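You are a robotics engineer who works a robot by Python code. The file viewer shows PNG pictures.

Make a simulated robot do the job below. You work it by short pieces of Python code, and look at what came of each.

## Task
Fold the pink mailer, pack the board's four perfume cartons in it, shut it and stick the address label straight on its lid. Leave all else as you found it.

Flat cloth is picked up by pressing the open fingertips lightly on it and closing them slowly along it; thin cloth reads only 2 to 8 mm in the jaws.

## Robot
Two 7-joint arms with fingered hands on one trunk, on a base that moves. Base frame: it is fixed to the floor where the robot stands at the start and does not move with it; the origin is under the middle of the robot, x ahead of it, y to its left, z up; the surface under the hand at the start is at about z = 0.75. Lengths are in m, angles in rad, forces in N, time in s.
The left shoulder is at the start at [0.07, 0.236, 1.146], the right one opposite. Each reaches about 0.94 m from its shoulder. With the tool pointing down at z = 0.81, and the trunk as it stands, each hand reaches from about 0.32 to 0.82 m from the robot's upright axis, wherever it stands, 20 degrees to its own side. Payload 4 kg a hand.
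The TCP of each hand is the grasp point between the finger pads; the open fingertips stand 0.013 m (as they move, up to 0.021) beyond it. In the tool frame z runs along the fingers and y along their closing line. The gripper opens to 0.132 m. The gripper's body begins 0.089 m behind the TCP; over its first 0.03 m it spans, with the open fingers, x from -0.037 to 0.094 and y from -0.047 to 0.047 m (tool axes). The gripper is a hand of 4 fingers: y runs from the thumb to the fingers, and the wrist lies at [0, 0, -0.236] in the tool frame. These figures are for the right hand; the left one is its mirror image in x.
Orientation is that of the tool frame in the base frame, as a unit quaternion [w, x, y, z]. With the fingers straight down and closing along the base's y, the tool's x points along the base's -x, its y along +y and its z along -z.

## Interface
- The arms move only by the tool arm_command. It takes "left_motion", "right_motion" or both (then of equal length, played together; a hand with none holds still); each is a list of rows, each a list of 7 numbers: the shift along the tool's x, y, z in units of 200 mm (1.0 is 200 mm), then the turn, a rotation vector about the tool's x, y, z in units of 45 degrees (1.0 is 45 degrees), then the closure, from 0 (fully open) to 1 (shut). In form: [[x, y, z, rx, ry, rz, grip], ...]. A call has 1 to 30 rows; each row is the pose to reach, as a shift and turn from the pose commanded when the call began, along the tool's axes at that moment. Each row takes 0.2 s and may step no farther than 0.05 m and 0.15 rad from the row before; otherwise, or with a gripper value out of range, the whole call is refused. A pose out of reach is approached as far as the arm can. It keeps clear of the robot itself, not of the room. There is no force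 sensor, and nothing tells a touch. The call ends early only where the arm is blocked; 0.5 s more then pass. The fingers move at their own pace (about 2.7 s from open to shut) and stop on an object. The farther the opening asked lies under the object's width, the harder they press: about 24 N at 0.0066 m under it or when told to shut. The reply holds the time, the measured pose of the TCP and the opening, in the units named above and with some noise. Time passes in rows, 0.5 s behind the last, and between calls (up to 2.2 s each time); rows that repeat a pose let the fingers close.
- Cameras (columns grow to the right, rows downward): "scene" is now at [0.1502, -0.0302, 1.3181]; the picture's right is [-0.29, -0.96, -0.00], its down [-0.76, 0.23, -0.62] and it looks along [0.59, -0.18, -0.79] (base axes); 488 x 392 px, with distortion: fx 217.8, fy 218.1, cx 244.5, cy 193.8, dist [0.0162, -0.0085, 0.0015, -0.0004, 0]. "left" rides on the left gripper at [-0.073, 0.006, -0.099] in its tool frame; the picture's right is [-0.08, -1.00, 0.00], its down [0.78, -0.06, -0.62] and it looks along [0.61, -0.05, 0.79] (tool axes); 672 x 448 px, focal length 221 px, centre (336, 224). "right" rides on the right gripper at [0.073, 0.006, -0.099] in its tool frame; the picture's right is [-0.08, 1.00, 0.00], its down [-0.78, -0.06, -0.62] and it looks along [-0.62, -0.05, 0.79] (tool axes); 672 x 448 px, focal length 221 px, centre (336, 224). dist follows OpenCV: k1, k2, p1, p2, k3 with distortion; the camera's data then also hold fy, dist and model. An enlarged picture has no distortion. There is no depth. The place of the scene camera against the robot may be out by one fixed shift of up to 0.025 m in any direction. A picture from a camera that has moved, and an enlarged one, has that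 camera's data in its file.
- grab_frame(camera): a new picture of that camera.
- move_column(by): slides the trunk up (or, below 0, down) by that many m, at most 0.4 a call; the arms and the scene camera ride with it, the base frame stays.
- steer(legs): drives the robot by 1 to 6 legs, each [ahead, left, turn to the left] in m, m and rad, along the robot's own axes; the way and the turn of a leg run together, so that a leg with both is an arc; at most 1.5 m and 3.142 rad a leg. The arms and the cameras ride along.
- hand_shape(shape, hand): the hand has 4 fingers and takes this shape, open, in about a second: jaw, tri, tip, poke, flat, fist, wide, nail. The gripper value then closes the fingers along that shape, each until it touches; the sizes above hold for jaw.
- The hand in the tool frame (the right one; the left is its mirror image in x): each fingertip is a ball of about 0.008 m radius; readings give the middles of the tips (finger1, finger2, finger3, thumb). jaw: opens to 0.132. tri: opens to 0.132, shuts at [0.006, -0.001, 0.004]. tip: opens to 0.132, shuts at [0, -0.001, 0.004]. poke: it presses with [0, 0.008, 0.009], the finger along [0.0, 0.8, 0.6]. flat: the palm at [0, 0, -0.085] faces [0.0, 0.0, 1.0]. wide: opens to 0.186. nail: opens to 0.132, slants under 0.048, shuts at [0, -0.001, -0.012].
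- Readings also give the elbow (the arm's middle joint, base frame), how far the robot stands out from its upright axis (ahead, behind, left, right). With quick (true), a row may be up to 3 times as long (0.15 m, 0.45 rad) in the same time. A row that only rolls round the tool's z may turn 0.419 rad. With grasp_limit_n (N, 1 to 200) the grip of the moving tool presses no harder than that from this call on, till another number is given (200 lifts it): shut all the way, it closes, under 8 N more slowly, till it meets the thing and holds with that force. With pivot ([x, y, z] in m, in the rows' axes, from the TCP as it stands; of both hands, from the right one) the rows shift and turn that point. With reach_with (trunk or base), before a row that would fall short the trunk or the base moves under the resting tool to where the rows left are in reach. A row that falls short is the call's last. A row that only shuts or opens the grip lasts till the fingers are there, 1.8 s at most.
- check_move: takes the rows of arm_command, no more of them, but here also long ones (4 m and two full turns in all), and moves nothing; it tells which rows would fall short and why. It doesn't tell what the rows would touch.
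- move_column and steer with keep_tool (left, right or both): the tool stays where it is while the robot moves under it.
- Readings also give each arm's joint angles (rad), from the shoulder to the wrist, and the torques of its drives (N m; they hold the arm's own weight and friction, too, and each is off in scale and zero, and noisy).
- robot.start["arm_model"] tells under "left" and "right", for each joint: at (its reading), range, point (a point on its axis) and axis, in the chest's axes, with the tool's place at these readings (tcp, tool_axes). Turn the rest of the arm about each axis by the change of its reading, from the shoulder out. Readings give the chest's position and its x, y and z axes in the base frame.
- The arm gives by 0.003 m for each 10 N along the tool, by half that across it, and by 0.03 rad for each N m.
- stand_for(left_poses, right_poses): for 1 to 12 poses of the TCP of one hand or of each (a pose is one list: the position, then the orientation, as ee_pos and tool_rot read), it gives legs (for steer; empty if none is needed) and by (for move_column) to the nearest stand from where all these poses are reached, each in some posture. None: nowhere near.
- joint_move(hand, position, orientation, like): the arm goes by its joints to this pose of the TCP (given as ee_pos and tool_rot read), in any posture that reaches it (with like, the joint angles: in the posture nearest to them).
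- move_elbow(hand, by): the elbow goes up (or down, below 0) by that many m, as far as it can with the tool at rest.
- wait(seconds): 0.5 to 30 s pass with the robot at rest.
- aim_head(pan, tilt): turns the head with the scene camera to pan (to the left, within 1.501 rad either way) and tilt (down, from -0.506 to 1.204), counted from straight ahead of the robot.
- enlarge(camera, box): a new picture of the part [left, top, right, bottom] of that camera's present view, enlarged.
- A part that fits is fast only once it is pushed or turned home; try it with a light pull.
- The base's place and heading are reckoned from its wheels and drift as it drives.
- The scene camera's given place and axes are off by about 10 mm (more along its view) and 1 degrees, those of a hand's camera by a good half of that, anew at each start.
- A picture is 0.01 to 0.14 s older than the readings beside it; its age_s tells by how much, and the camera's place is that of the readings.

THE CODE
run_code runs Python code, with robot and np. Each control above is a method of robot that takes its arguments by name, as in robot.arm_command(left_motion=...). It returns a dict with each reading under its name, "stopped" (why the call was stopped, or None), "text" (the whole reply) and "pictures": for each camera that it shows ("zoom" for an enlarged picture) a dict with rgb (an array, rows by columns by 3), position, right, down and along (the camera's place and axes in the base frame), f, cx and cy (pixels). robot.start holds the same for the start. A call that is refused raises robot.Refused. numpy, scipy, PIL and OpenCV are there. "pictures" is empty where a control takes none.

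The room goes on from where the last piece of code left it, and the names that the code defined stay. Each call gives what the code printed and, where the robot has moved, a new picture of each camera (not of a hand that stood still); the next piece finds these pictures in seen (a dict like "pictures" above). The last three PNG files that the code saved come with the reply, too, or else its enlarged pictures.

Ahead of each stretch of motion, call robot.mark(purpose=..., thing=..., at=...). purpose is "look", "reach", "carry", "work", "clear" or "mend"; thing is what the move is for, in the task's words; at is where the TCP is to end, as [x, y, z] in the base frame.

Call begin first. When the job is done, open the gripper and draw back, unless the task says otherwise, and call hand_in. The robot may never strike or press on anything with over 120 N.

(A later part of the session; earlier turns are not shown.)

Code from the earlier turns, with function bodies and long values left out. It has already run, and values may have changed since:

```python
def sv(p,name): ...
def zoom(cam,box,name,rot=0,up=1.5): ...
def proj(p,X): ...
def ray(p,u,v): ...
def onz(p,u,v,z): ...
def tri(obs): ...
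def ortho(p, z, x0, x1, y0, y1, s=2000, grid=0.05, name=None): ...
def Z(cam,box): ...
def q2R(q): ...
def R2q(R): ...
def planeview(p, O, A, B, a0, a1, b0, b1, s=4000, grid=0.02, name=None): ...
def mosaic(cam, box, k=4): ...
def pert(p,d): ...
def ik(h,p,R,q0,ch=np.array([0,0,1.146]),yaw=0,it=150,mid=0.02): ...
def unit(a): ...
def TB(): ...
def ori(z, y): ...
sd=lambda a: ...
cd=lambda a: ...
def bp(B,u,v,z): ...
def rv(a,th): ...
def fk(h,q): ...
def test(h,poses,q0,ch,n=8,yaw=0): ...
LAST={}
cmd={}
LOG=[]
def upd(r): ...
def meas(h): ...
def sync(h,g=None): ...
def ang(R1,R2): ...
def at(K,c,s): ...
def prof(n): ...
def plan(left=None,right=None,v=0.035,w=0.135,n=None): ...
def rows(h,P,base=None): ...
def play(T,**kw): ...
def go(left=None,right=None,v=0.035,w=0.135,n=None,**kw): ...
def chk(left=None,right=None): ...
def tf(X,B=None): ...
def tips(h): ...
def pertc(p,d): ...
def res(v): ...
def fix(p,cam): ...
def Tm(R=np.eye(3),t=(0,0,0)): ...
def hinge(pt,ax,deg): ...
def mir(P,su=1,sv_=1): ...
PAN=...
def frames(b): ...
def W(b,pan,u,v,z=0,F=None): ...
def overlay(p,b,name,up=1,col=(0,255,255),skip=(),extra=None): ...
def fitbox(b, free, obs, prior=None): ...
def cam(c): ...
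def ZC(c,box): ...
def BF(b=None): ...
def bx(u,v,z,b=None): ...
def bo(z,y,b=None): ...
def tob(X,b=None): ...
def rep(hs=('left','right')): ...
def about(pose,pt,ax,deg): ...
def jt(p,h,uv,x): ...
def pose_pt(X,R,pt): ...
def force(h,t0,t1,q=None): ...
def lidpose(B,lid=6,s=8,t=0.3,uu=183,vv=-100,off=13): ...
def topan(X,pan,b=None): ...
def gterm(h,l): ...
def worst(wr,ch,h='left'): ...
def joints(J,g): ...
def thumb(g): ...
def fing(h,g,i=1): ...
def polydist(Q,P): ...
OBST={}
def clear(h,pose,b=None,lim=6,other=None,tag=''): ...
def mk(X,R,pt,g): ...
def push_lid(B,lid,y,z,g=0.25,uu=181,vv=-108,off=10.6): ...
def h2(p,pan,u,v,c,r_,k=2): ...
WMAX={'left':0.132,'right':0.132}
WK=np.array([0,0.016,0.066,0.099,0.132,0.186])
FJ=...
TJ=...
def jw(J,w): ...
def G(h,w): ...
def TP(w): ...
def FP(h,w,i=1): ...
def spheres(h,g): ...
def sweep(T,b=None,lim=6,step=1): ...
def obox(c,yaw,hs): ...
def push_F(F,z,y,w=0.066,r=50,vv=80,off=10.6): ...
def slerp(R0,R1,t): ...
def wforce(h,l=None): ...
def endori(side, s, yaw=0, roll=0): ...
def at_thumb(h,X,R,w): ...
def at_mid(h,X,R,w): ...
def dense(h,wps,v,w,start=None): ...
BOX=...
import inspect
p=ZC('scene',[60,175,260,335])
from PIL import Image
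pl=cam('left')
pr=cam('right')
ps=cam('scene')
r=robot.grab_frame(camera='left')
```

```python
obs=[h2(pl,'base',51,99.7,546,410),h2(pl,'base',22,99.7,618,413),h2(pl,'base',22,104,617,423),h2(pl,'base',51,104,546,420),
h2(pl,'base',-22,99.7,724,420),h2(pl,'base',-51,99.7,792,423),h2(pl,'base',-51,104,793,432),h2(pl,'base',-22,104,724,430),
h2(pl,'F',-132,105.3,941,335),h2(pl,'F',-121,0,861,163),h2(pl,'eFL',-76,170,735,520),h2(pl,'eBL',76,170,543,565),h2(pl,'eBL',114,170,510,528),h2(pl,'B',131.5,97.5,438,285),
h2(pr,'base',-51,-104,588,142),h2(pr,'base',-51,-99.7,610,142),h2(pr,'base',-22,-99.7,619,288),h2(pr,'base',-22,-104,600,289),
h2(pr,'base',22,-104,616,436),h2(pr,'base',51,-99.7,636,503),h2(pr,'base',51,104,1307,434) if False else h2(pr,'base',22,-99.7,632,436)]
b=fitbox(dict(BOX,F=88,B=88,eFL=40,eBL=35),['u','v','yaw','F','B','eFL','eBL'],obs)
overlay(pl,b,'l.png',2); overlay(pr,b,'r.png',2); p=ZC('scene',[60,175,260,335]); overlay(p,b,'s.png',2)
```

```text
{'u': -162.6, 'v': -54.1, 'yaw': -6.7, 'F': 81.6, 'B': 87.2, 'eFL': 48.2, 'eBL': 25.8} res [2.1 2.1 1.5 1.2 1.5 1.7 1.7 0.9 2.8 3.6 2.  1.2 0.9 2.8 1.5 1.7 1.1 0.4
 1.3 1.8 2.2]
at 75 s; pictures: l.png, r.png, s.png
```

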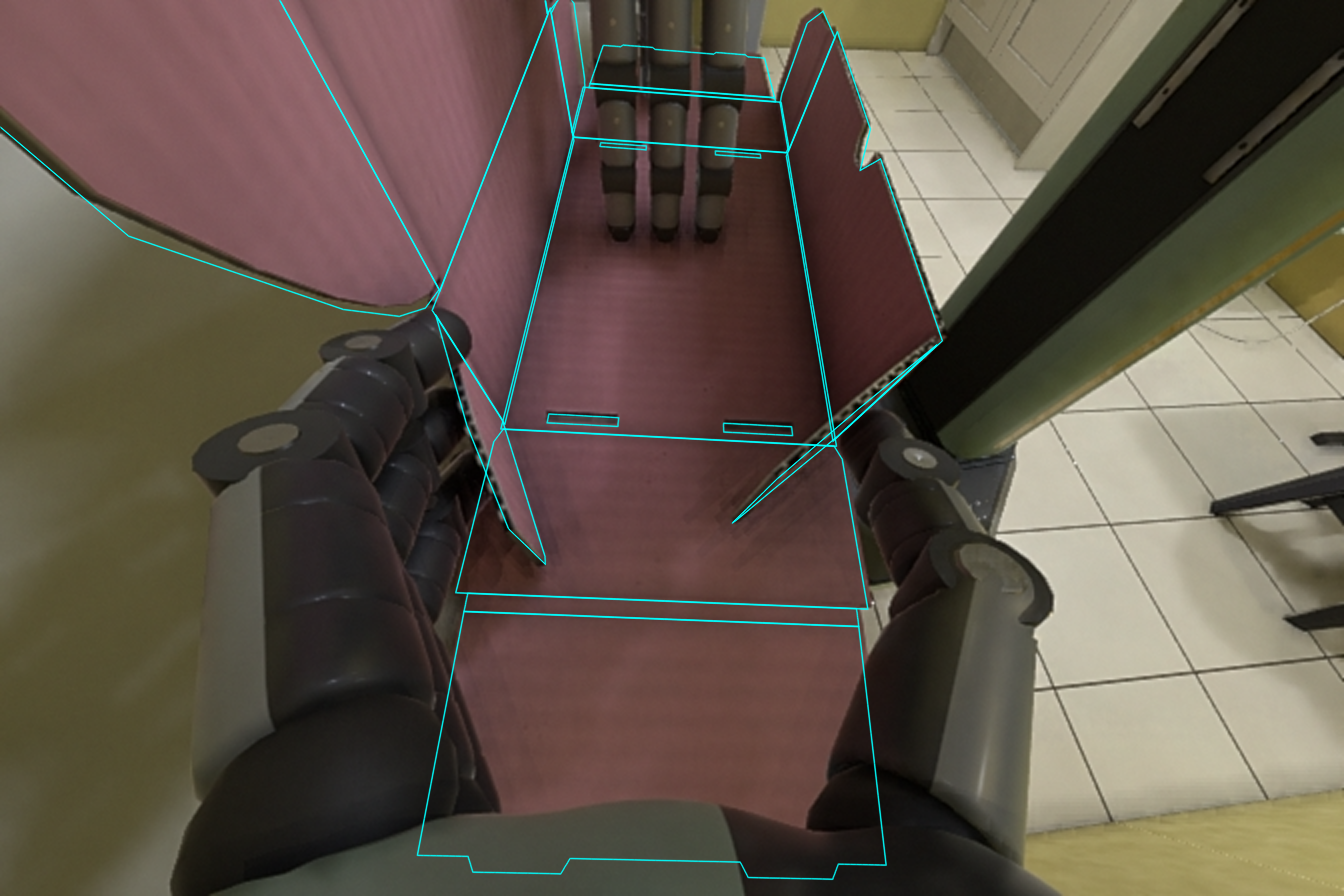

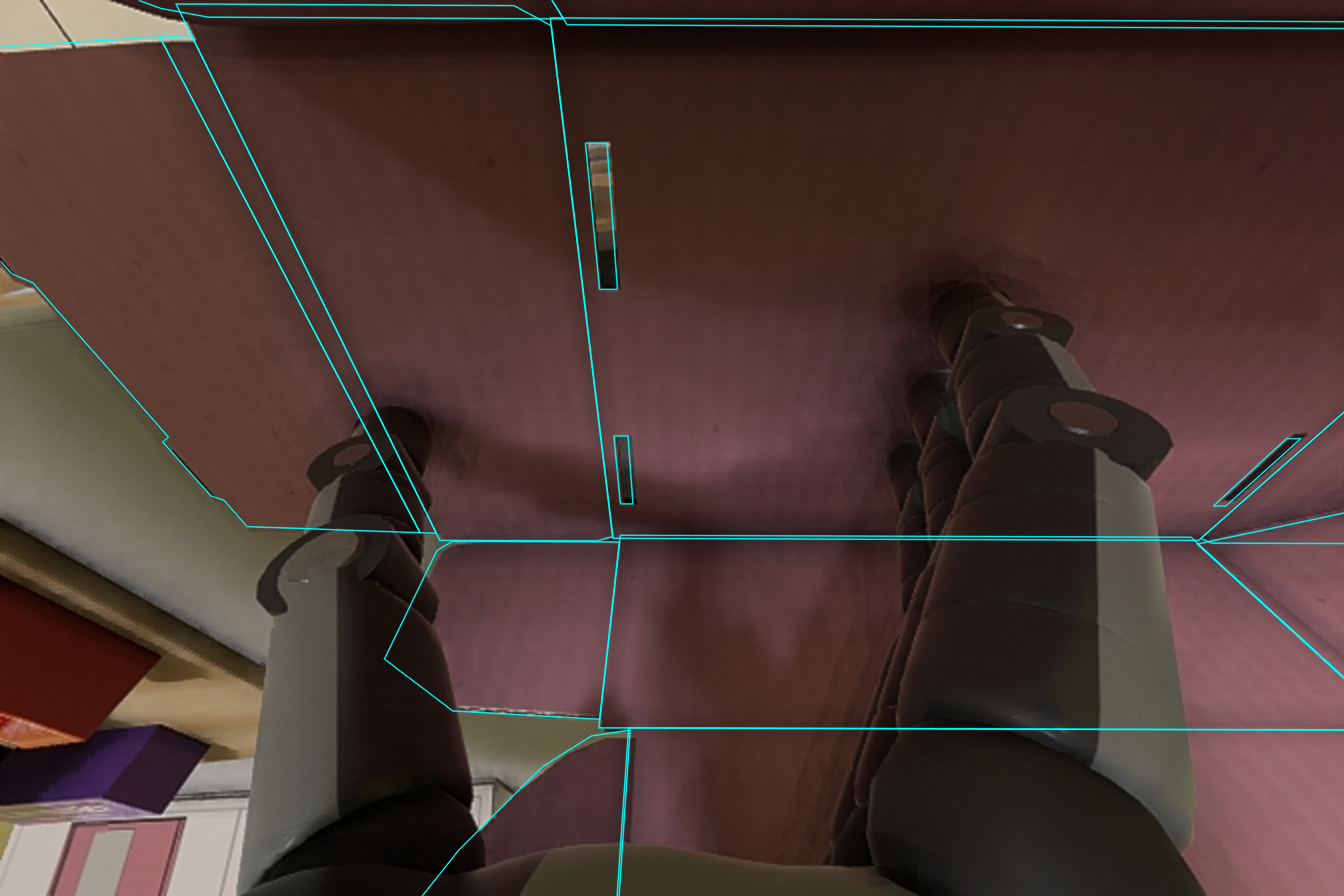

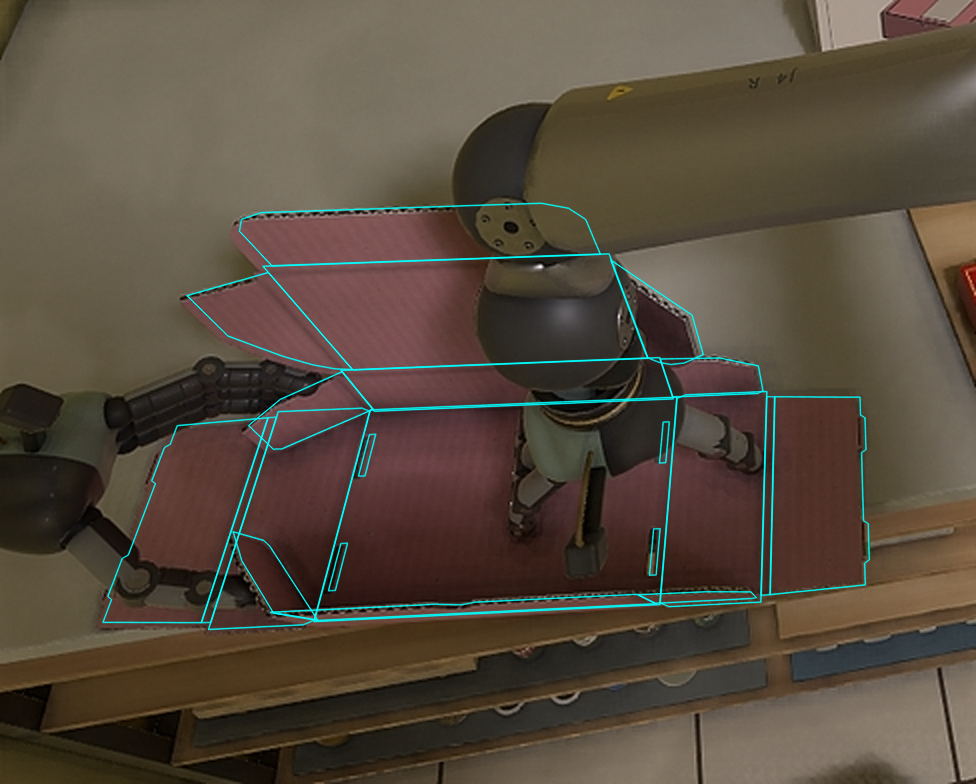

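```python
BOX.update(b)
r=upd(robot.wait(seconds=0.5)); rep(); print(r['text'])
print(TJ, FJ)
```

```text
left t=75.3 tcp(box) [1.000e-01 1.372e+02 4.460e+01] err [ 0.4 -2.  -0.2] rot [-0.11 -0.47 -0.41] w 0.1065 elb [0.291 0.348 1.174] q [ 1.06  0.73 -2.17  0.79  0.    1.4   2.19]
   tool [[-22.9, 59.8, 6.2], [-0.3, 63.6, 6.5], [23.1, 59.0, 5.7], [-0.3, -59.9, 5.1]]
   box [[59.7, 121.9, 63.5], [63.7, 130.8, 42.8], [59.3, 141.1, 21.7], [-59.8, 132.8, 42.3]] tq [18.28, 5.64, 4.96, -0.82, 0.42, 0.6, 0.32]
right t=75.3 tcp(box) [ 11.6 -89.2  11.8] err [2.6 2.  7.8] rot [ 0.25 -0.33 -0.49] w 0.1314 elb [ 0.37  -0.309  1.168] q [ 1.11  0.02 -1.74  1.27 -1.25 -0.39  1.37]
   tool [[22.5, 74.0, 5.4], [0.0, 73.2, 5.5], [-23.3, 73.9, 4.1], [0.0, -75.7, 3.9]]
   box [[-17.5, -17.6, 6.6], [5.0, -16.3, 6.6], [28.2, -13.5, 8.2], [18.5, -164.6, 7.6]] tq [10.32, -2.11, 1.31, 1.38, -0.18, 0.21, -0.43]
time: 75.3
left_ee_pos: [0.4697, 0.178, 0.7972]
left_tool_rot: [0.34, 0.66, 0.517, -0.426]
left_grip_width: 0.1065
left_shape: wide
left_fingertips: [[-0.0229, 0.0598, 0.0062], [-0.0003, 0.0636, 0.0065], [0.0231, 0.059, 0.0057], [-0.0003, -0.0599, 0.0051]]
left_joint angles: [1.058, 0.726, -2.166, 0.789, 0.003, 1.396, 2.192]
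left_joint torques: [18.28, 5.64, 4.96, -0.82, 0.42, 0.6, 0.32]
left_elbow: [0.2911, 0.3478, 1.1739]
right_ee_pos: [0.4291, -0.0451, 0.7644]
right_tool_rot: [0.003, 0.07, 0.998, 0.002]
right_grip_width: 0.1314
right_shape: jaw
right_fingertips: [[0.0225, 0.074, 0.0054], [0.0, 0.0732, 0.0055], [-0.0233, 0.0739, 0.0041], [0.0, -0.0757, 0.0039]]
right_joint angles: [1.11, 0.017, -1.742, 1.269, -1.251, -0.391, 1.37]
right_joint torques: [10.32, -2.11, 1.31, 1.38, -0.18, 0.21, -0.43]
right_elbow: [0.3704, -0.3087, 1.1681]
trunk travel left (down, up): [-0.805, 0.135]
robot x, y, heading: [-0.011, -0.0965, 0.006]
stands out: [0.592, 0.288, 0.545, 0.295]
chest position: [-0.0077, -0.0961, 1.3251]
chest axes: [[1.0, 0.0013, -0.0021], [-0.0013, 1.0, -0.0015], [0.0021, 0.0015, 1.0]]
head pan, tilt: [-0.29, 0.904]
[[[ -30.   -88. ]
  [ -44.   -40. ]
  [ -21.   -12. ]
  [ -10.     4. ]]

 [[ -30.   -88. ]
  [ -48.   -42. ]
  [ -27.6  -13. ]
  [ -18.     4. ]]

 [[ -30.   -88. ]
  [ -62.   -46.5]
  [ -52.   -14. ]
  [ -43.     4. ]]

 [[ -30.   -88. ]
  [ -63.   -49. ]
  [ -62.8  -14. ]
  [ -59.5    4. ]]

 [[ -30.   -88. ]
  [ -56.7  -47. ]
  [ -72.8  -14. ]
  [ -76.     4.3]]

 [[ -30.   -88. ]
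  [ -68.   -56. ]
  [ -90.   -31. ]
  [-102.   -13. ]]] [[[ 30.  -88. ]
  [ 41.  -40. ]
  [ 26.   -7. ]
  [  8.    5. ]]

 [[ 30.  -88. ]
  [ 44.  -41.4]
  [ 32.   -8.5]
  [ 16.    5. ]]

 [[ 30.  -88. ]
  [ 56.  -46.5]
  [ 53.  -12. ]
  [ 41.    5. ]]

 [[ 30.  -88. ]
  [ 60.  -49. ]
  [ 64.  -14.5]
  [ 57.5   5. ]]

 [[ 30.  -88. ]
  [ 57.5 -49. ]
  [ 69.7 -16.6]
  [ 74.    5. ]]

 [[ 30.  -88. ]
  [ 68.  -56. ]
  [ 92.  -29. ]
  [101.  -12. ]]]
at 75 s; pictures: scene, left
```

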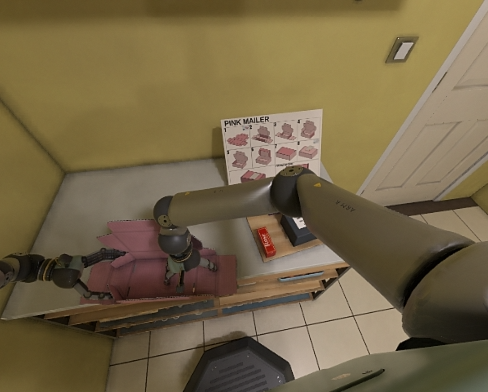

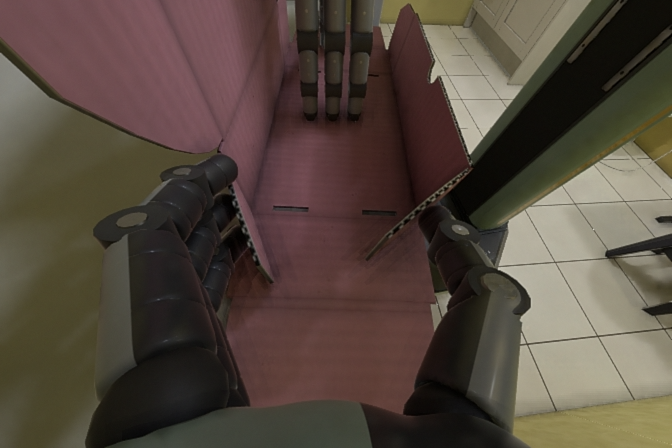

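```python
for L in LOG[-12:]:
    print(L['time'],L.get('left_shape'),L.get('left_grip_width'),np.round(np.array(L.get('left_fingertips'))*1000,1).tolist() if L.get('left_fingertips') else None, L.get('right_grip_width'), L['stopped'])
print(WK)
p=ZC('left',[150,110,310,300]); sv(p,'z1.png')
p=ZC('left',[350,150,510,290]); sv(p,'z2.png')
```

```text
40.9 jaw 0.1321 [[-23.0, 72.8, 5.9], [0.4, 73.6, 5.5], [22.8, 74.2, 5.2], [-0.2, -74.7, 4.0]] 0.0654 None
44.6 jaw 0.0169 [[-22.9, 15.3, 4.8], [0.0, 16.7, 5.3], [22.8, 16.7, 5.2], [-0.4, -17.4, 3.0]] 0.0961 None
45.9 jaw 0.0178 [[-23.0, 14.9, 5.1], [0.8, 15.7, 5.0], [23.4, 16.0, 5.5], [-0.4, -17.4, 3.0]] 0.0962 None
48.1 jaw 0.0154 [[-23.4, 15.8, 5.4], [-0.4, 15.9, 5.2], [23.2, 15.7, 5.3], [-0.2, -18.2, 3.7]] 0.0987 None
50.7 jaw 0.0161 [[-23.0, 17.4, 6.7], [-0.4, 17.5, 6.1], [23.1, 15.4, 5.8], [0.2, -19.7, 4.2]] 0.0985 None
56.0 jaw 0.0159 [[-23.0, 17.4, 6.7], [-0.1, 16.1, 5.0], [23.1, 15.4, 5.8], [0.0, -17.7, 3.3]] 0.1313 None
60.5 wide 0.0666 [[-22.7, 40.9, 5.2], [-0.1, 39.9, 5.9], [22.8, 39.9, 4.3], [-0.2, -44.4, 3.9]] 0.1314 None
63.4 wide 0.0636 [[-22.9, 41.3, 5.4], [0.0, 40.5, 6.2], [22.7, 40.9, 4.7], [0.6, -40.0, 2.8]] 0.1316 None
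64.7 wide 0.066 [[-22.9, 41.3, 5.4], [0.0, 40.5, 6.2], [22.7, 40.9, 4.7], [0.8, -43.2, 3.6]] 0.1317 None
67.8 wide 0.1271 [[-22.8, 72.9, 4.8], [-0.3, 72.3, 4.9], [23.0, 68.7, 6.7], [0.7, -76.6, 1.9]] 0.1315 None
70.3 wide 0.1848 [[-23.4, 101.3, -11.9], [-0.3, 102.0, -12.3], [23.4, 100.1, -10.6], [-0.1, -102.8, -16.6]] 0.1318 None
73.2 wide 0.1533 [[-23.2, 79.1, 1.1], [0.1, 83.9, -2.2], [22.5, 78.5, 2.1], [0.7, -79.5, -0.3]] 0.1319 None
[0.    0.016 0.066 0.099 0.132 0.186]
at 76 s; pictures: z1.png, z2.png
```

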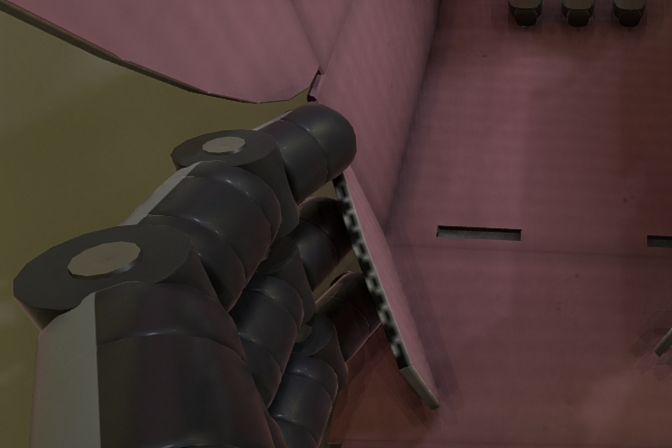

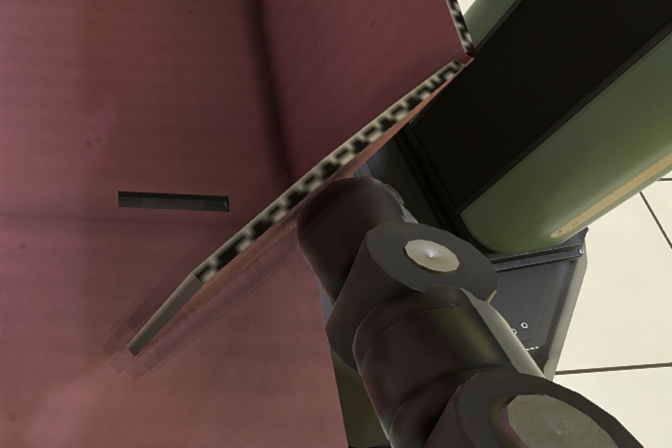

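```python
for k,v in list(globals().items()):
    if isinstance(v,dict) and set(v.keys())<= {'left','right'} and len(v) and isinstance(next(iter(v.values())),list) and k not in('cmd',):
        try:
            print(k,{h:(len(P),np.round(tob(P[-1][0])).tolist(),[round(float(x[2]),2) for x in P][::max(1,len(P)//6)],round(float(P[-1][2]),3)) for h,P in v.items()})
        except Exception as e: pass
    if isinstance(v,tuple) and len(v)in(3,4) and isinstance(v[0],np.ndarray) and v[0].shape==(3,) and isinstance(v[1],np.ndarray) and v[1].shape==(3,3):
        print(k,np.round(tob(v[0])).tolist(),round(float(v[2]),3))
print([ (j['range']) for j in robot.start['arm_model']['left']['joints']] if 'joints' in robot.start['arm_model']['left'] else robot.start['arm_model']['left'])
```

```text
a [-49.0, 71.0, 22.0] 0.0
Lflat [-46.0, 71.0, 9.0] 0.0
w1 [79.0, -88.0, 114.0] 0.5
w2 [68.0, -90.0, 111.0] 0.5
w_ [95.0, -94.0, 116.0] 0.5
Lnew [-19.0, 76.0, 7.0] 0.0
Lp [-17.0, 77.0, 4.0] 0.0
T {'left': (6, [26.0, 133.0, 30.0], [0.0, 0.0, 0.0, 0.0, 0.0, 0.0], 0.0)}
Lup [-17.0, 77.0, 4.0] 0.0
p_ [13.0, 138.0, 37.0] 0.0
x [63.0, -93.0, 114.0] 0.5
Lh [-23.0, 213.0, 6.0] 0.88
l1 [-1.0, 90.0, 36.0] 0.1
l2 [-23.0, 215.0, 28.0] 0.88
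Lm [-21.0, 213.0, 15.0] 0.88
Rh [9.0, -92.0, 4.0] 0.0
Tb {'right': (7, [9.0, -92.0, 4.0], [0.0, 0.0, 0.0, 0.0, 0.0, 0.0, 0.0], 0.0)}
{'at': [2.16683, 0.10297, -1.84307, 1.43379, -1.46067, 0.61226, -1.85895], 'range': [[-1.15192, 2.96706], [-0.40143, 2.56563], [-2.56563, 2.56563], [0.03491, 2.51327], [-1.46608, 1.46608], [-2.00713, 2.00713], [-3.00197, 3.00197]], 'point': [[0.0663, 0.1636, 0.0003], [0.0663, 0.2369, 0.0002], [0.1519, 0.2477, 0.0587], [0.3589, 0.2428, 0.1899], [0.4797, -0.0119, 0.1837], [0.5232, 0.0008, 0.1196], [0.5235, 0.0007, 0.0646]], 'axis': [[0.0, -1.0, 0.0012], [-0.564, 0.001, 0.8258], [-0.8214, -0.1035, -0.5609], [0.5204, 0.2666, -0.8113], [-0.7818, -0.2334, -0.5782], [-0.2842, 0.9588, -0.0028], [-0.0049, 0.0015, 1.0]], 'slides': [False, False, False, False, False, False, False], 'tcp': [0.5244, 0.0005, -0.1167], 'tool_axes': [[-1.0, 0.0001, -0.0049], [0.0001, 1.0, -0.0015], [0.0049, -0.0015, -1.0]]}
at 76 s; pictures: none, as the robot has not moved
```

```python
SH={'left':'wide','right':'jaw'}
def Wd(h,g): return 0.186-0.135*g if SH[h]=='wide' else 0.132*(1-g)
def G(h,w): return float(np.clip((0.186-w)/0.135 if SH[h]=='wide' else 1-w/0.132,0,1))
WMAX['left']=0.132; WMAX['right']=0.132   # only for the pace now
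src=inspect.getsource(spheres).replace("w=WMAX[h]*(1-g)","w=Wd(h,g)"); exec(src,globals())
def shape(h,s):
    r=upd(robot.hand_shape(shape=s,hand=h)); SH[h]=s; cmd[h][2]=0.0; return r
b90=dict(BOX,F=90,B=90,eFL=35,eBL=35)
for s in (24,18,14,10):
    for z in (32,36):
        ps_=at_mid('left',(0,96,z),endori(1,s),0.142)
        clear('left',ps_,b90,lim=4,tag='s%d z%d'%(s,z))
    chk(left=[at_mid('left',(0,96,32),endori(1,s),0.142)])
```

```text
s24 z32 [0, 97, 33] thd-F:-2 f1d-B:-5 f2d-B:-2 f3d-B:1 f1d-lid:-2 thd-eFL:-2 f1d-eBL:-5 f2d-eBL:-2 f3d-eBL:1 f1m-dL:-6
s24 z36 [0, 97, 37] thd-F:-2 f1d-B:-4 f2d-B:-2 f3d-B:1 f1d-lid:-3 thd-eFL:-2 f1d-eBL:-2 f2d-eBL:-2 f3d-eBL:1 f1m-dL:-9
every row is in reach
left fingertips at the last pose, as now bent (base frame): [[0.513, 0.109, 0.804], [0.52, 0.118, 0.783], [0.518, 0.128, 0.762], [0.4, 0.147, 0.783]]
s18 z32 [0, 97, 32] thd-F:-1 f1d-B:-4 f2d-B:-2 f3d-B:-0 f1d-lid:-1 thd-eFL:-1 f1d-eBL:-4 f2d-eBL:-2 f3d-eBL:-0 f1m-dL:-3
s18 z36 [0, 97, 36] thd-F:-1 f1d-B:-4 f2d-B:-2 f3d-B:-0 f1d-lid:-2 thd-eFL:-1 f1d-eBL:-3 f2d-eBL:-2 f3d-eBL:-0 f1m-dL:-6
every row is in reach
left fingertips at the last pose, as now bent (base frame): [[0.514, 0.111, 0.805], [0.52, 0.118, 0.784], [0.518, 0.126, 0.762], [0.4, 0.147, 0.783]]
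s14 z32 [0, 97, 32] thd-F:-1 f1d-B:-3 f2d-B:-2 f3d-B:-0 f1d-lid:0 thd-eFL:-1 f1d-eBL:-3 f2d-eBL:-2 f3d-eBL:-0 f1d-dL:-2 fin-iL:3 f3T-table:4
s14 z36 [0, 97, 36] thd-F:-1 f1d-B:-3 f2d-B:-2 f3d-B:-0 f1d-lid:-1 thd-eFL:-1 f1d-eBL:-3 f2d-eBL:-2 f3d-eBL:-0 f1m-dL:-4
every row is in reach
left fingertips at the last pose, as now bent (base frame): [[0.514, 0.112, 0.806], [0.52, 0.118, 0.784], [0.517, 0.124, 0.762], [0.4, 0.147, 0.784]]
s10 z32 [0, 97, 32] thd-F:-1 f1d-B:-3 f2d-B:-2 f3d-B:-1 f1d-lid:1 thd-eFL:-1 f1d-eBL:-3 f2d-eBL:-2 f3d-eBL:-1 f1d-dL:-0 fin-iL:-5 f3T-table:3 fin-table:-3
s10 z36 [0, 97, 36] thd-F:-1 f1d-B:-3 f2d-B:-2 f3d-B:-1 f1d-lid:-1 thd-eFL:-1 f1d-eBL:-3 f2d-eBL:-2 f3d-eBL:-1 f1d-dL:-3 fin-iL:-1 fin-table:1
left hand would fall short: row 1 (row 1: the arm is stretched; short by 0.004 m and 0.017 rad; the last pose is in reach with the trunk moved by -0.1 m; with reach_with the robot looks for a place from which the rows are in reach)
left fingertips at the last pose, as now bent (base frame): [[0.515, 0.114, 0.807], [0.52, 0.118, 0.784], [0.517, 0.123, 0.761], [0.4, 0.147, 0.784]]
at 76 s; pictures: scene
```

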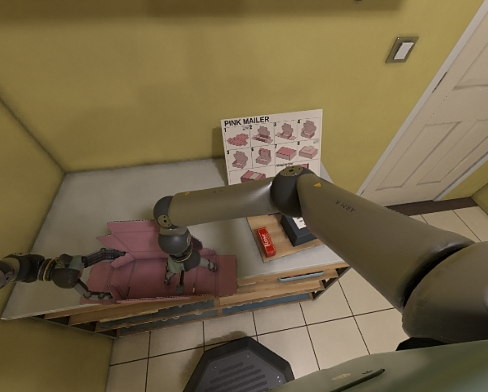

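```python
Re=endori(1,18)
wp=[at_mid('left',(0,122,38),endori(1,22),0.136),at_mid('left',(0,108,33),Re,0.153),at_mid('left',(0,95,31),Re,0.153),at_mid('left',(0,95,31),Re,0.143)]
robot.mark(purpose='work',thing='pink mailer: hold front and back walls upright',at=[float(x) for x in wp[-1][0]])
T=plan(left=wp,v=0.012); print(len(T['left']))
r=play(T); rep()
```

```text
8
left t=77.6 tcp(box) [  5.4 102.8  37.6] err [6.2 6.  6.2] rot [-0.24 -2.87  1.67] w 0.1297 elb [0.282 0.333 1.142] q [ 0.94  0.68 -2.01  0.73  0.01  1.43  2.17]
   tool [[-22.8, 80.4, 2.5], [0.0, 77.6, 4.3], [23.3, 70.9, 4.8], [0.2, -76.8, 1.8]]
   box [[84.9, 95.7, 62.5], [83.1, 101.0, 40.2], [77.3, 107.6, 17.6], [-71.2, 98.9, 33.0]] tq [7.39, -3.98, -0.1, 5.98, -1.21, 0.25, 0.88]
right t=77.6 tcp(box) [ 11.4 -91.6  11.1] err [ 2.1 -0.3  7.1] rot [ 0.92  0.04 -0.38] w 0.1315 elb [ 0.366 -0.318  1.166] q [ 1.11  0.04 -1.74  1.29 -1.24 -0.39  1.36]
   tool [[22.8, 73.0, 5.8], [0.5, 72.0, 6.0], [-23.0, 75.3, 5.4], [0.4, -76.1, 2.6]]
   box [[-18.1, -20.9, 6.5], [4.2, -19.8, 6.3], [27.3, -14.4, 6.9], [18.0, -167.3, 7.3]] tq [12.43, -4.77, 3.5, 0.5, 2.75, -0.32, -0.21]
at 78 s; pictures: scene, right, left
```

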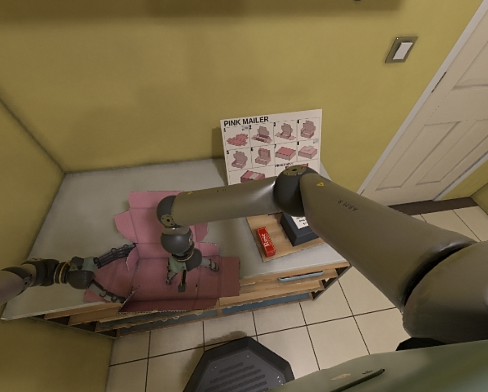

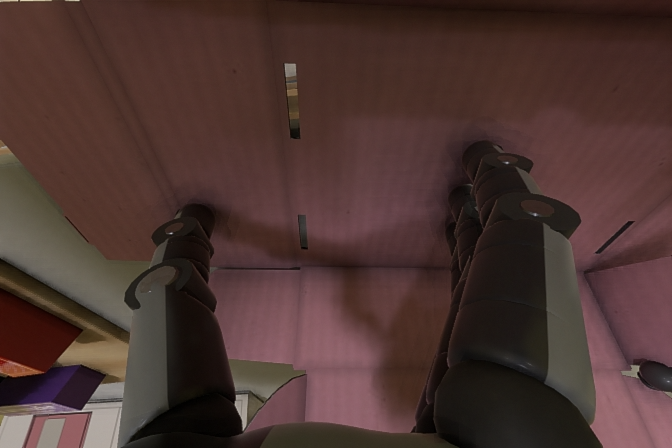

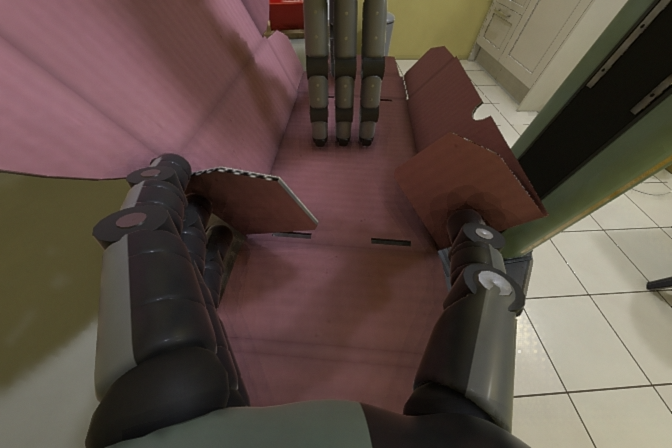

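```python
pl=cam('left'); pr=cam('right')
Image.fromarray(pl['rgb']).resize((1344,896),Image.LANCZOS).save('l.png')
Image.fromarray(pr['rgb']).resize((1344,896),Image.LANCZOS).save('r.png')
p=ZC('scene',[60,175,260,335]); Image.fromarray(p['rgb']).resize((976,784),Image.LANCZOS).save('s.png')
```

```text
at 78 s; pictures: l.png, r.png, s.png
```

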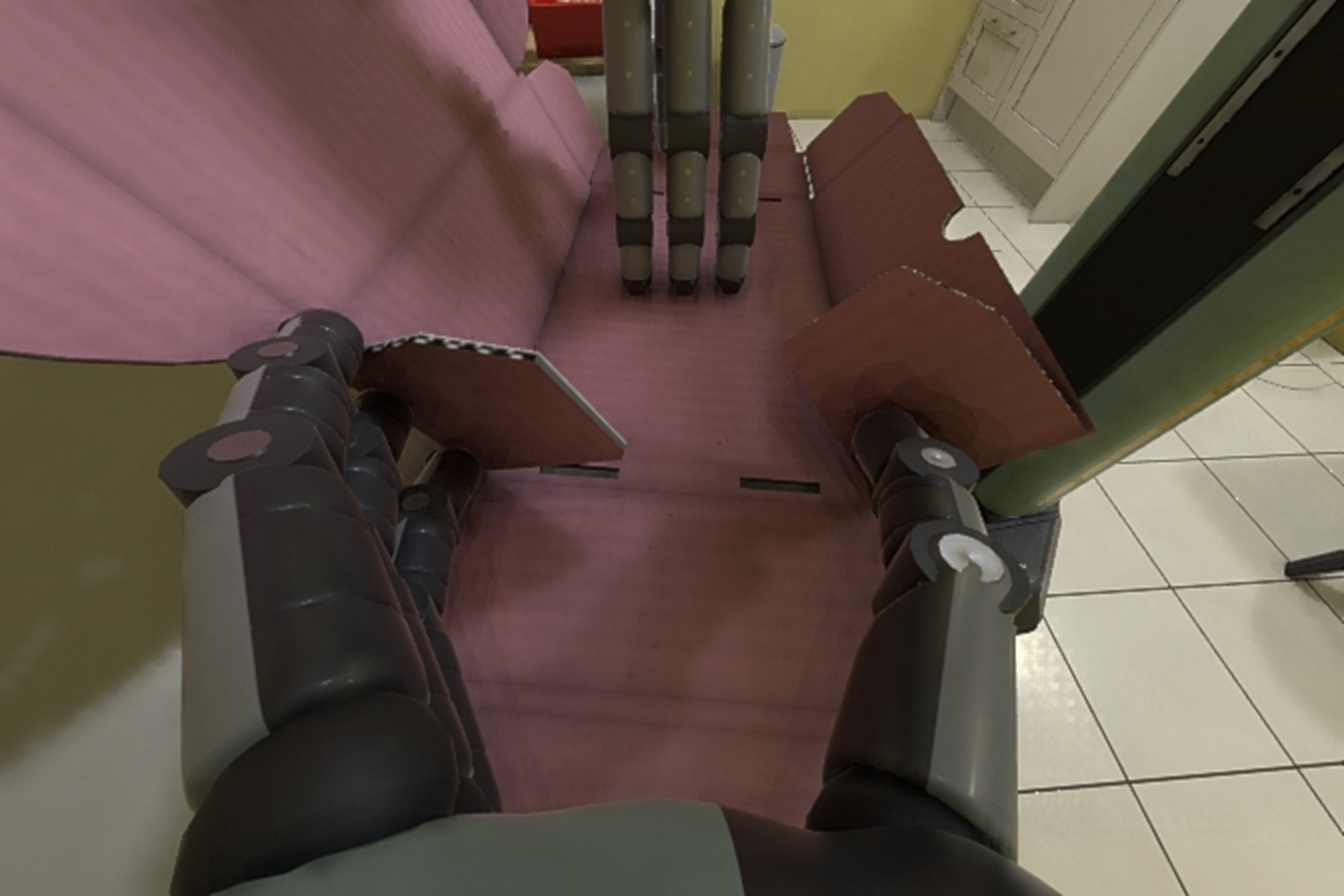

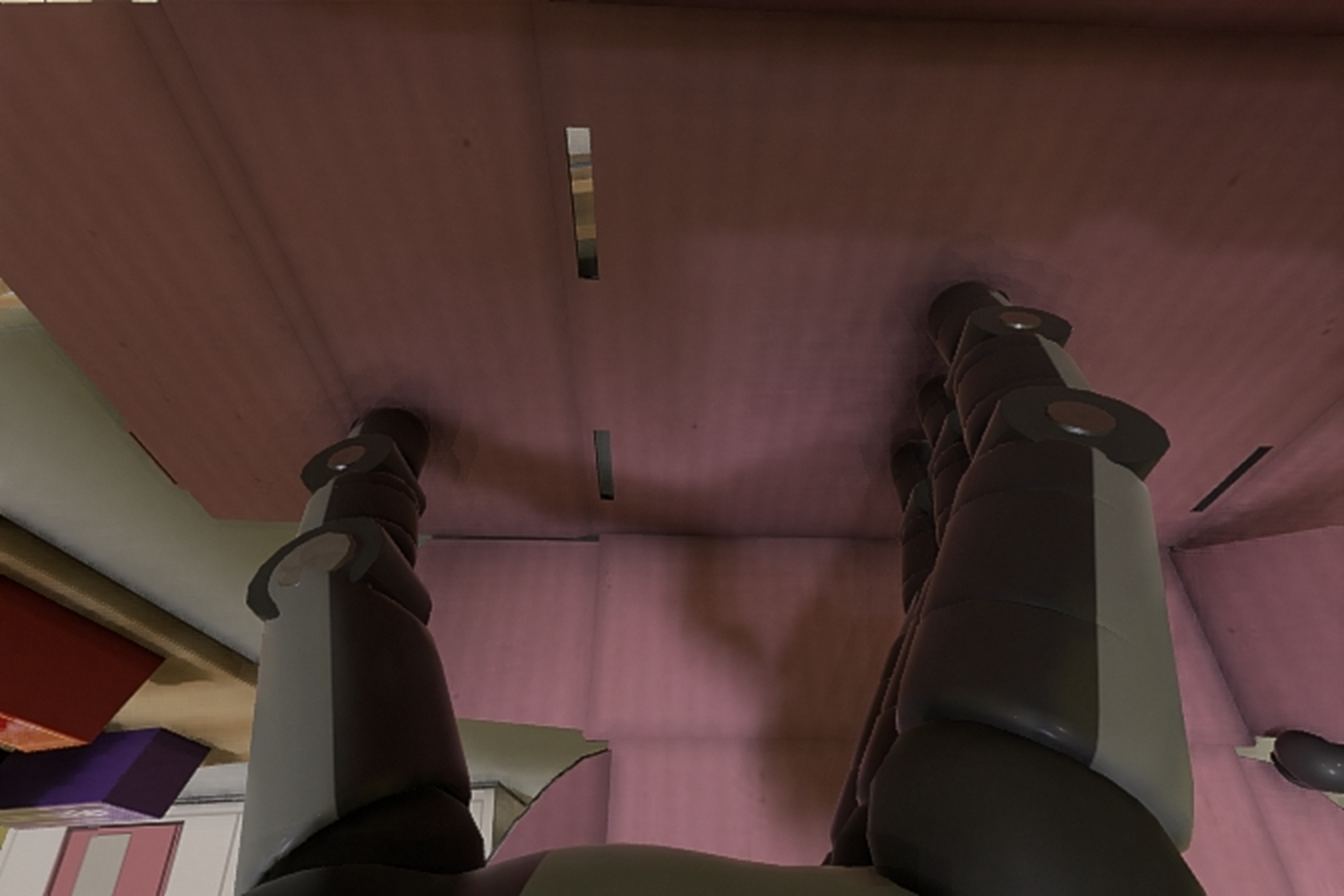

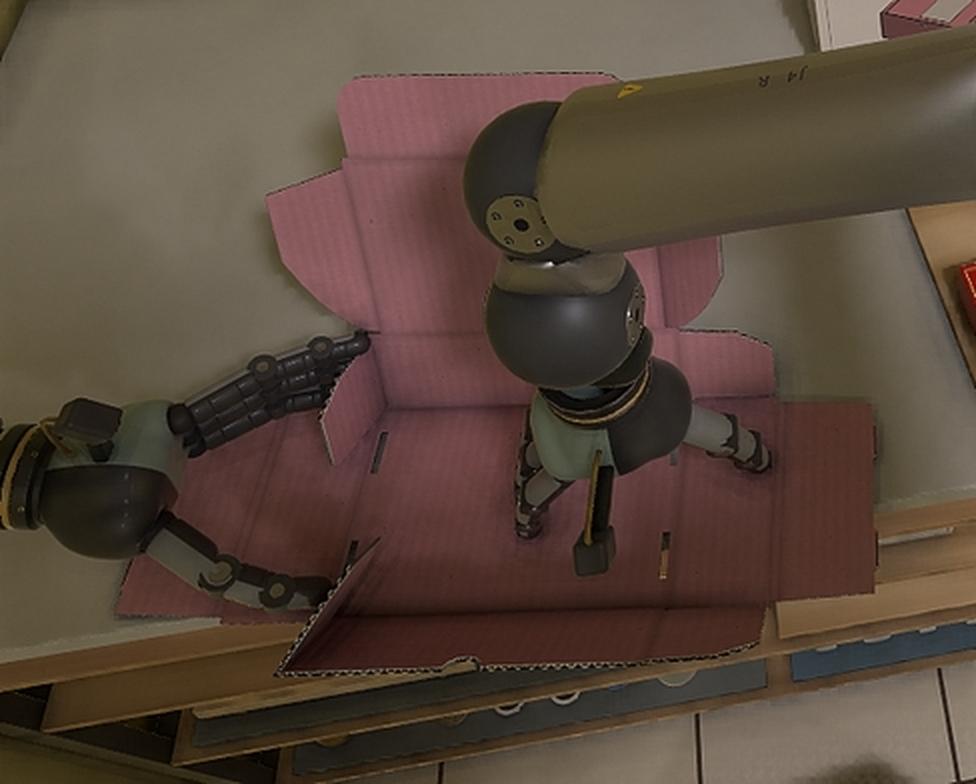

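```python
obs=[h2(pl,'base',51,104,540,473),h2(pl,'base',22,104,617,478),
h2(pl,'base',-22,99.7,740,477),h2(pl,'base',-51,99.7,818,482),h2(pl,'base',-51,104,820,494),h2(pl,'base',-22,104,741,488),
h2(pl,'F',-132,105.3,1095,430),h2(pl,'eFL',-114,170,905,265),h2(pl,'eBL',76,170,627,443),h2(pl,'eBL',114,170,540,351),
h2(pr,'base',-51,-104,565,127),h2(pr,'base',-51,-99.7,590,127),h2(pr,'base',-22,-99.7,600,279),h2(pr,'base',-22,-104,579,278),
h2(pr,'base',22,-104,594,431),h2(pr,'base',51,-99.7,614,499),h2(pr,'base',22,-99.7,610,431),h2(pr,'B',131.5,-105.3,583,741),
h2(p,'F',-132,105.3,275,676),h2(p,'dL',189,151.5,277,263) if False else h2(p,'dL',240,151.5,265,196),h2(p,'lid',266,97.5,343,158)]
b=fitbox(dict(BOX,F=52,B=52,eFL=105,eBL=65),['u','v','yaw','F','B','eFL','eBL','lid','dL'],obs)
overlay(pl,b,'l.png',2); overlay(p,b,'s.png',2)
```

```text
{'u': -164.2, 'v': -64.0, 'yaw': -7.9, 'F': 49.4, 'B': 61.6, 'eFL': 131.0, 'eBL': 84.5, 'lid': 0.2, 'dL': 1.6} res [1.7 2.3 1.7 2.1 1.2 1.5 1.9 1.8 0.8 0.6 0.7 2.1 1.5 0.2 1.1 0.7 1.5 4.
 2.  1.3 1. ]
at 78 s; pictures: l.png, s.png
```

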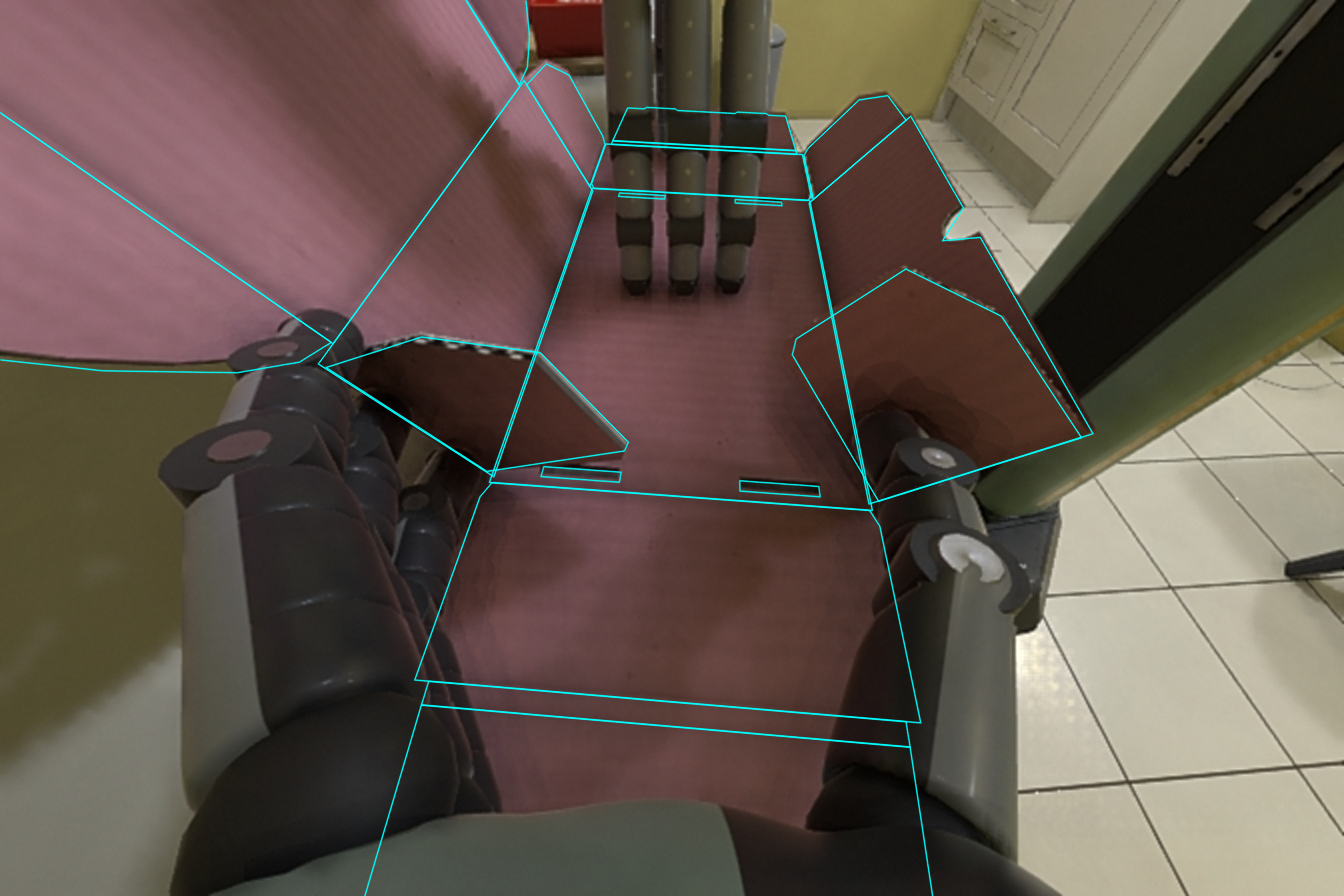

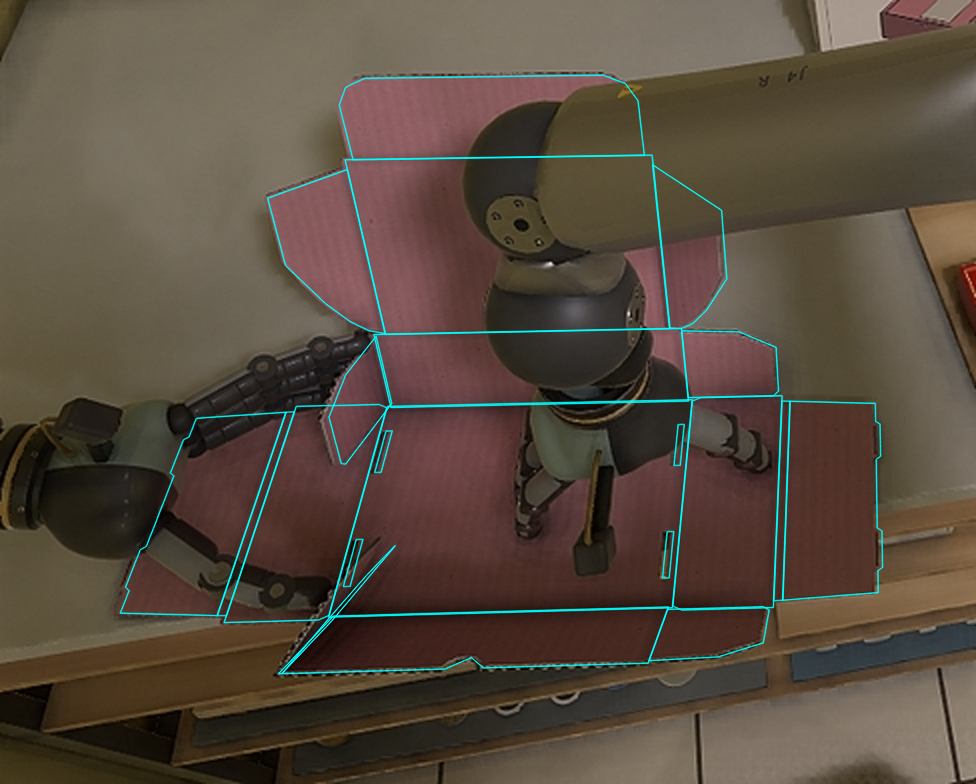

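```python
BOX.update(b)
wp=[at_mid('left',(-2,116,38),Re,0.125),at_mid('left',(-4,112,42),Re,0.100),at_mid('left',(-4,84,42),Re,0.100)]
robot.mark(purpose='work',thing='pink mailer: crease the two left ears',at=[float(x) for x in wp[-1][0]])
T=plan(left=wp,v=0.010); print(len(T['left']))
r=play(T); rep()
```

```text
8
left t=80.3 tcp(box) [-2.  98.3 44.6] err [3.4 9.6 1.2] rot [ 0.6  -0.69  2.9 ] w 0.1216 elb [0.277 0.353 1.159] q [ 0.98  0.74 -2.03  0.9  -0.03  1.32  2.19]
   tool [[-22.7, 74.7, 3.8], [-0.4, 78.7, 1.4], [23.5, 59.3, 6.9], [0.5, -55.0, 5.1]]
   box [[73.0, 92.8, 65.7], [76.6, 102.5, 45.4], [57.3, 103.5, 20.8], [-56.5, 89.7, 41.9]] tq [13.46, -5.91, 6.03, 8.9, 0.89, 2.7, -0.17]
right t=80.3 tcp(box) [ 14.7 -80.6  12.2] err [3.3 0.3 8.2] rot [ 0.82 -0.3  -0.62] w 0.1305 elb [ 0.369 -0.317  1.165] q [ 1.11  0.04 -1.74  1.29 -1.24 -0.39  1.37]
   tool [[23.1, 75.4, 5.1], [-0.1, 70.3, 6.0], [-22.2, 72.3, 6.0], [0.0, -75.4, 3.7]]
   box [[-16.5, -8.1, 8.1], [7.1, -10.6, 7.2], [28.8, -6.2, 7.4], [22.9, -155.5, 7.4]] tq [10.57, -5.85, 3.64, 1.4, 2.65, 0.16, -0.49]
at 80 s; pictures: scene, left
```

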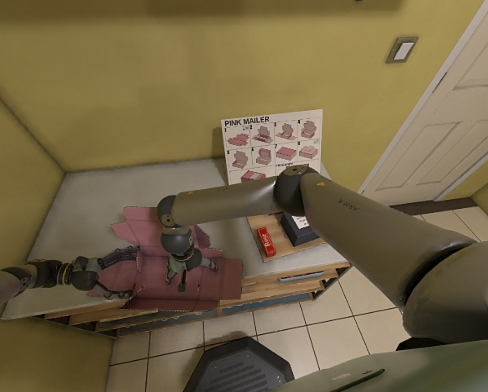

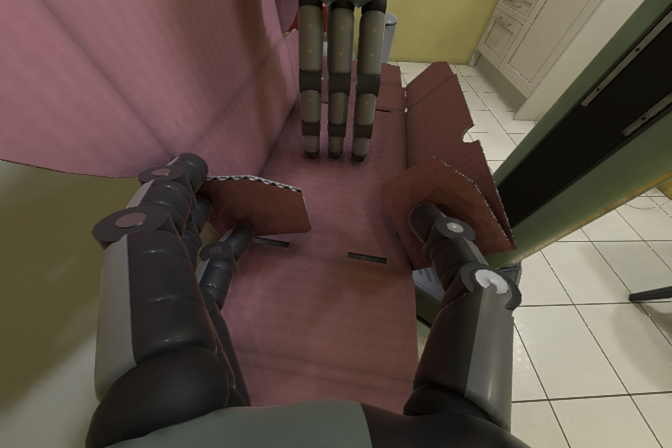

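```python
pl=cam('left'); pr=cam('right')
Image.fromarray(pl['rgb']).resize((1344,896),Image.LANCZOS).save('l.png')
z1=ZC('right',[560,270,672,420]); Image.fromarray(z1['rgb']).resize((z1['rgb'].shape[1]*2,z1['rgb'].shape[0]*2),Image.LANCZOS).save('r.png')
p=ZC('scene',[60,175,260,335]); Image.fromarray(p['rgb']).resize((976,784),Image.LANCZOS).save('s.png')
```

```text
at 82 s; pictures: l.png, r.png, s.png
```

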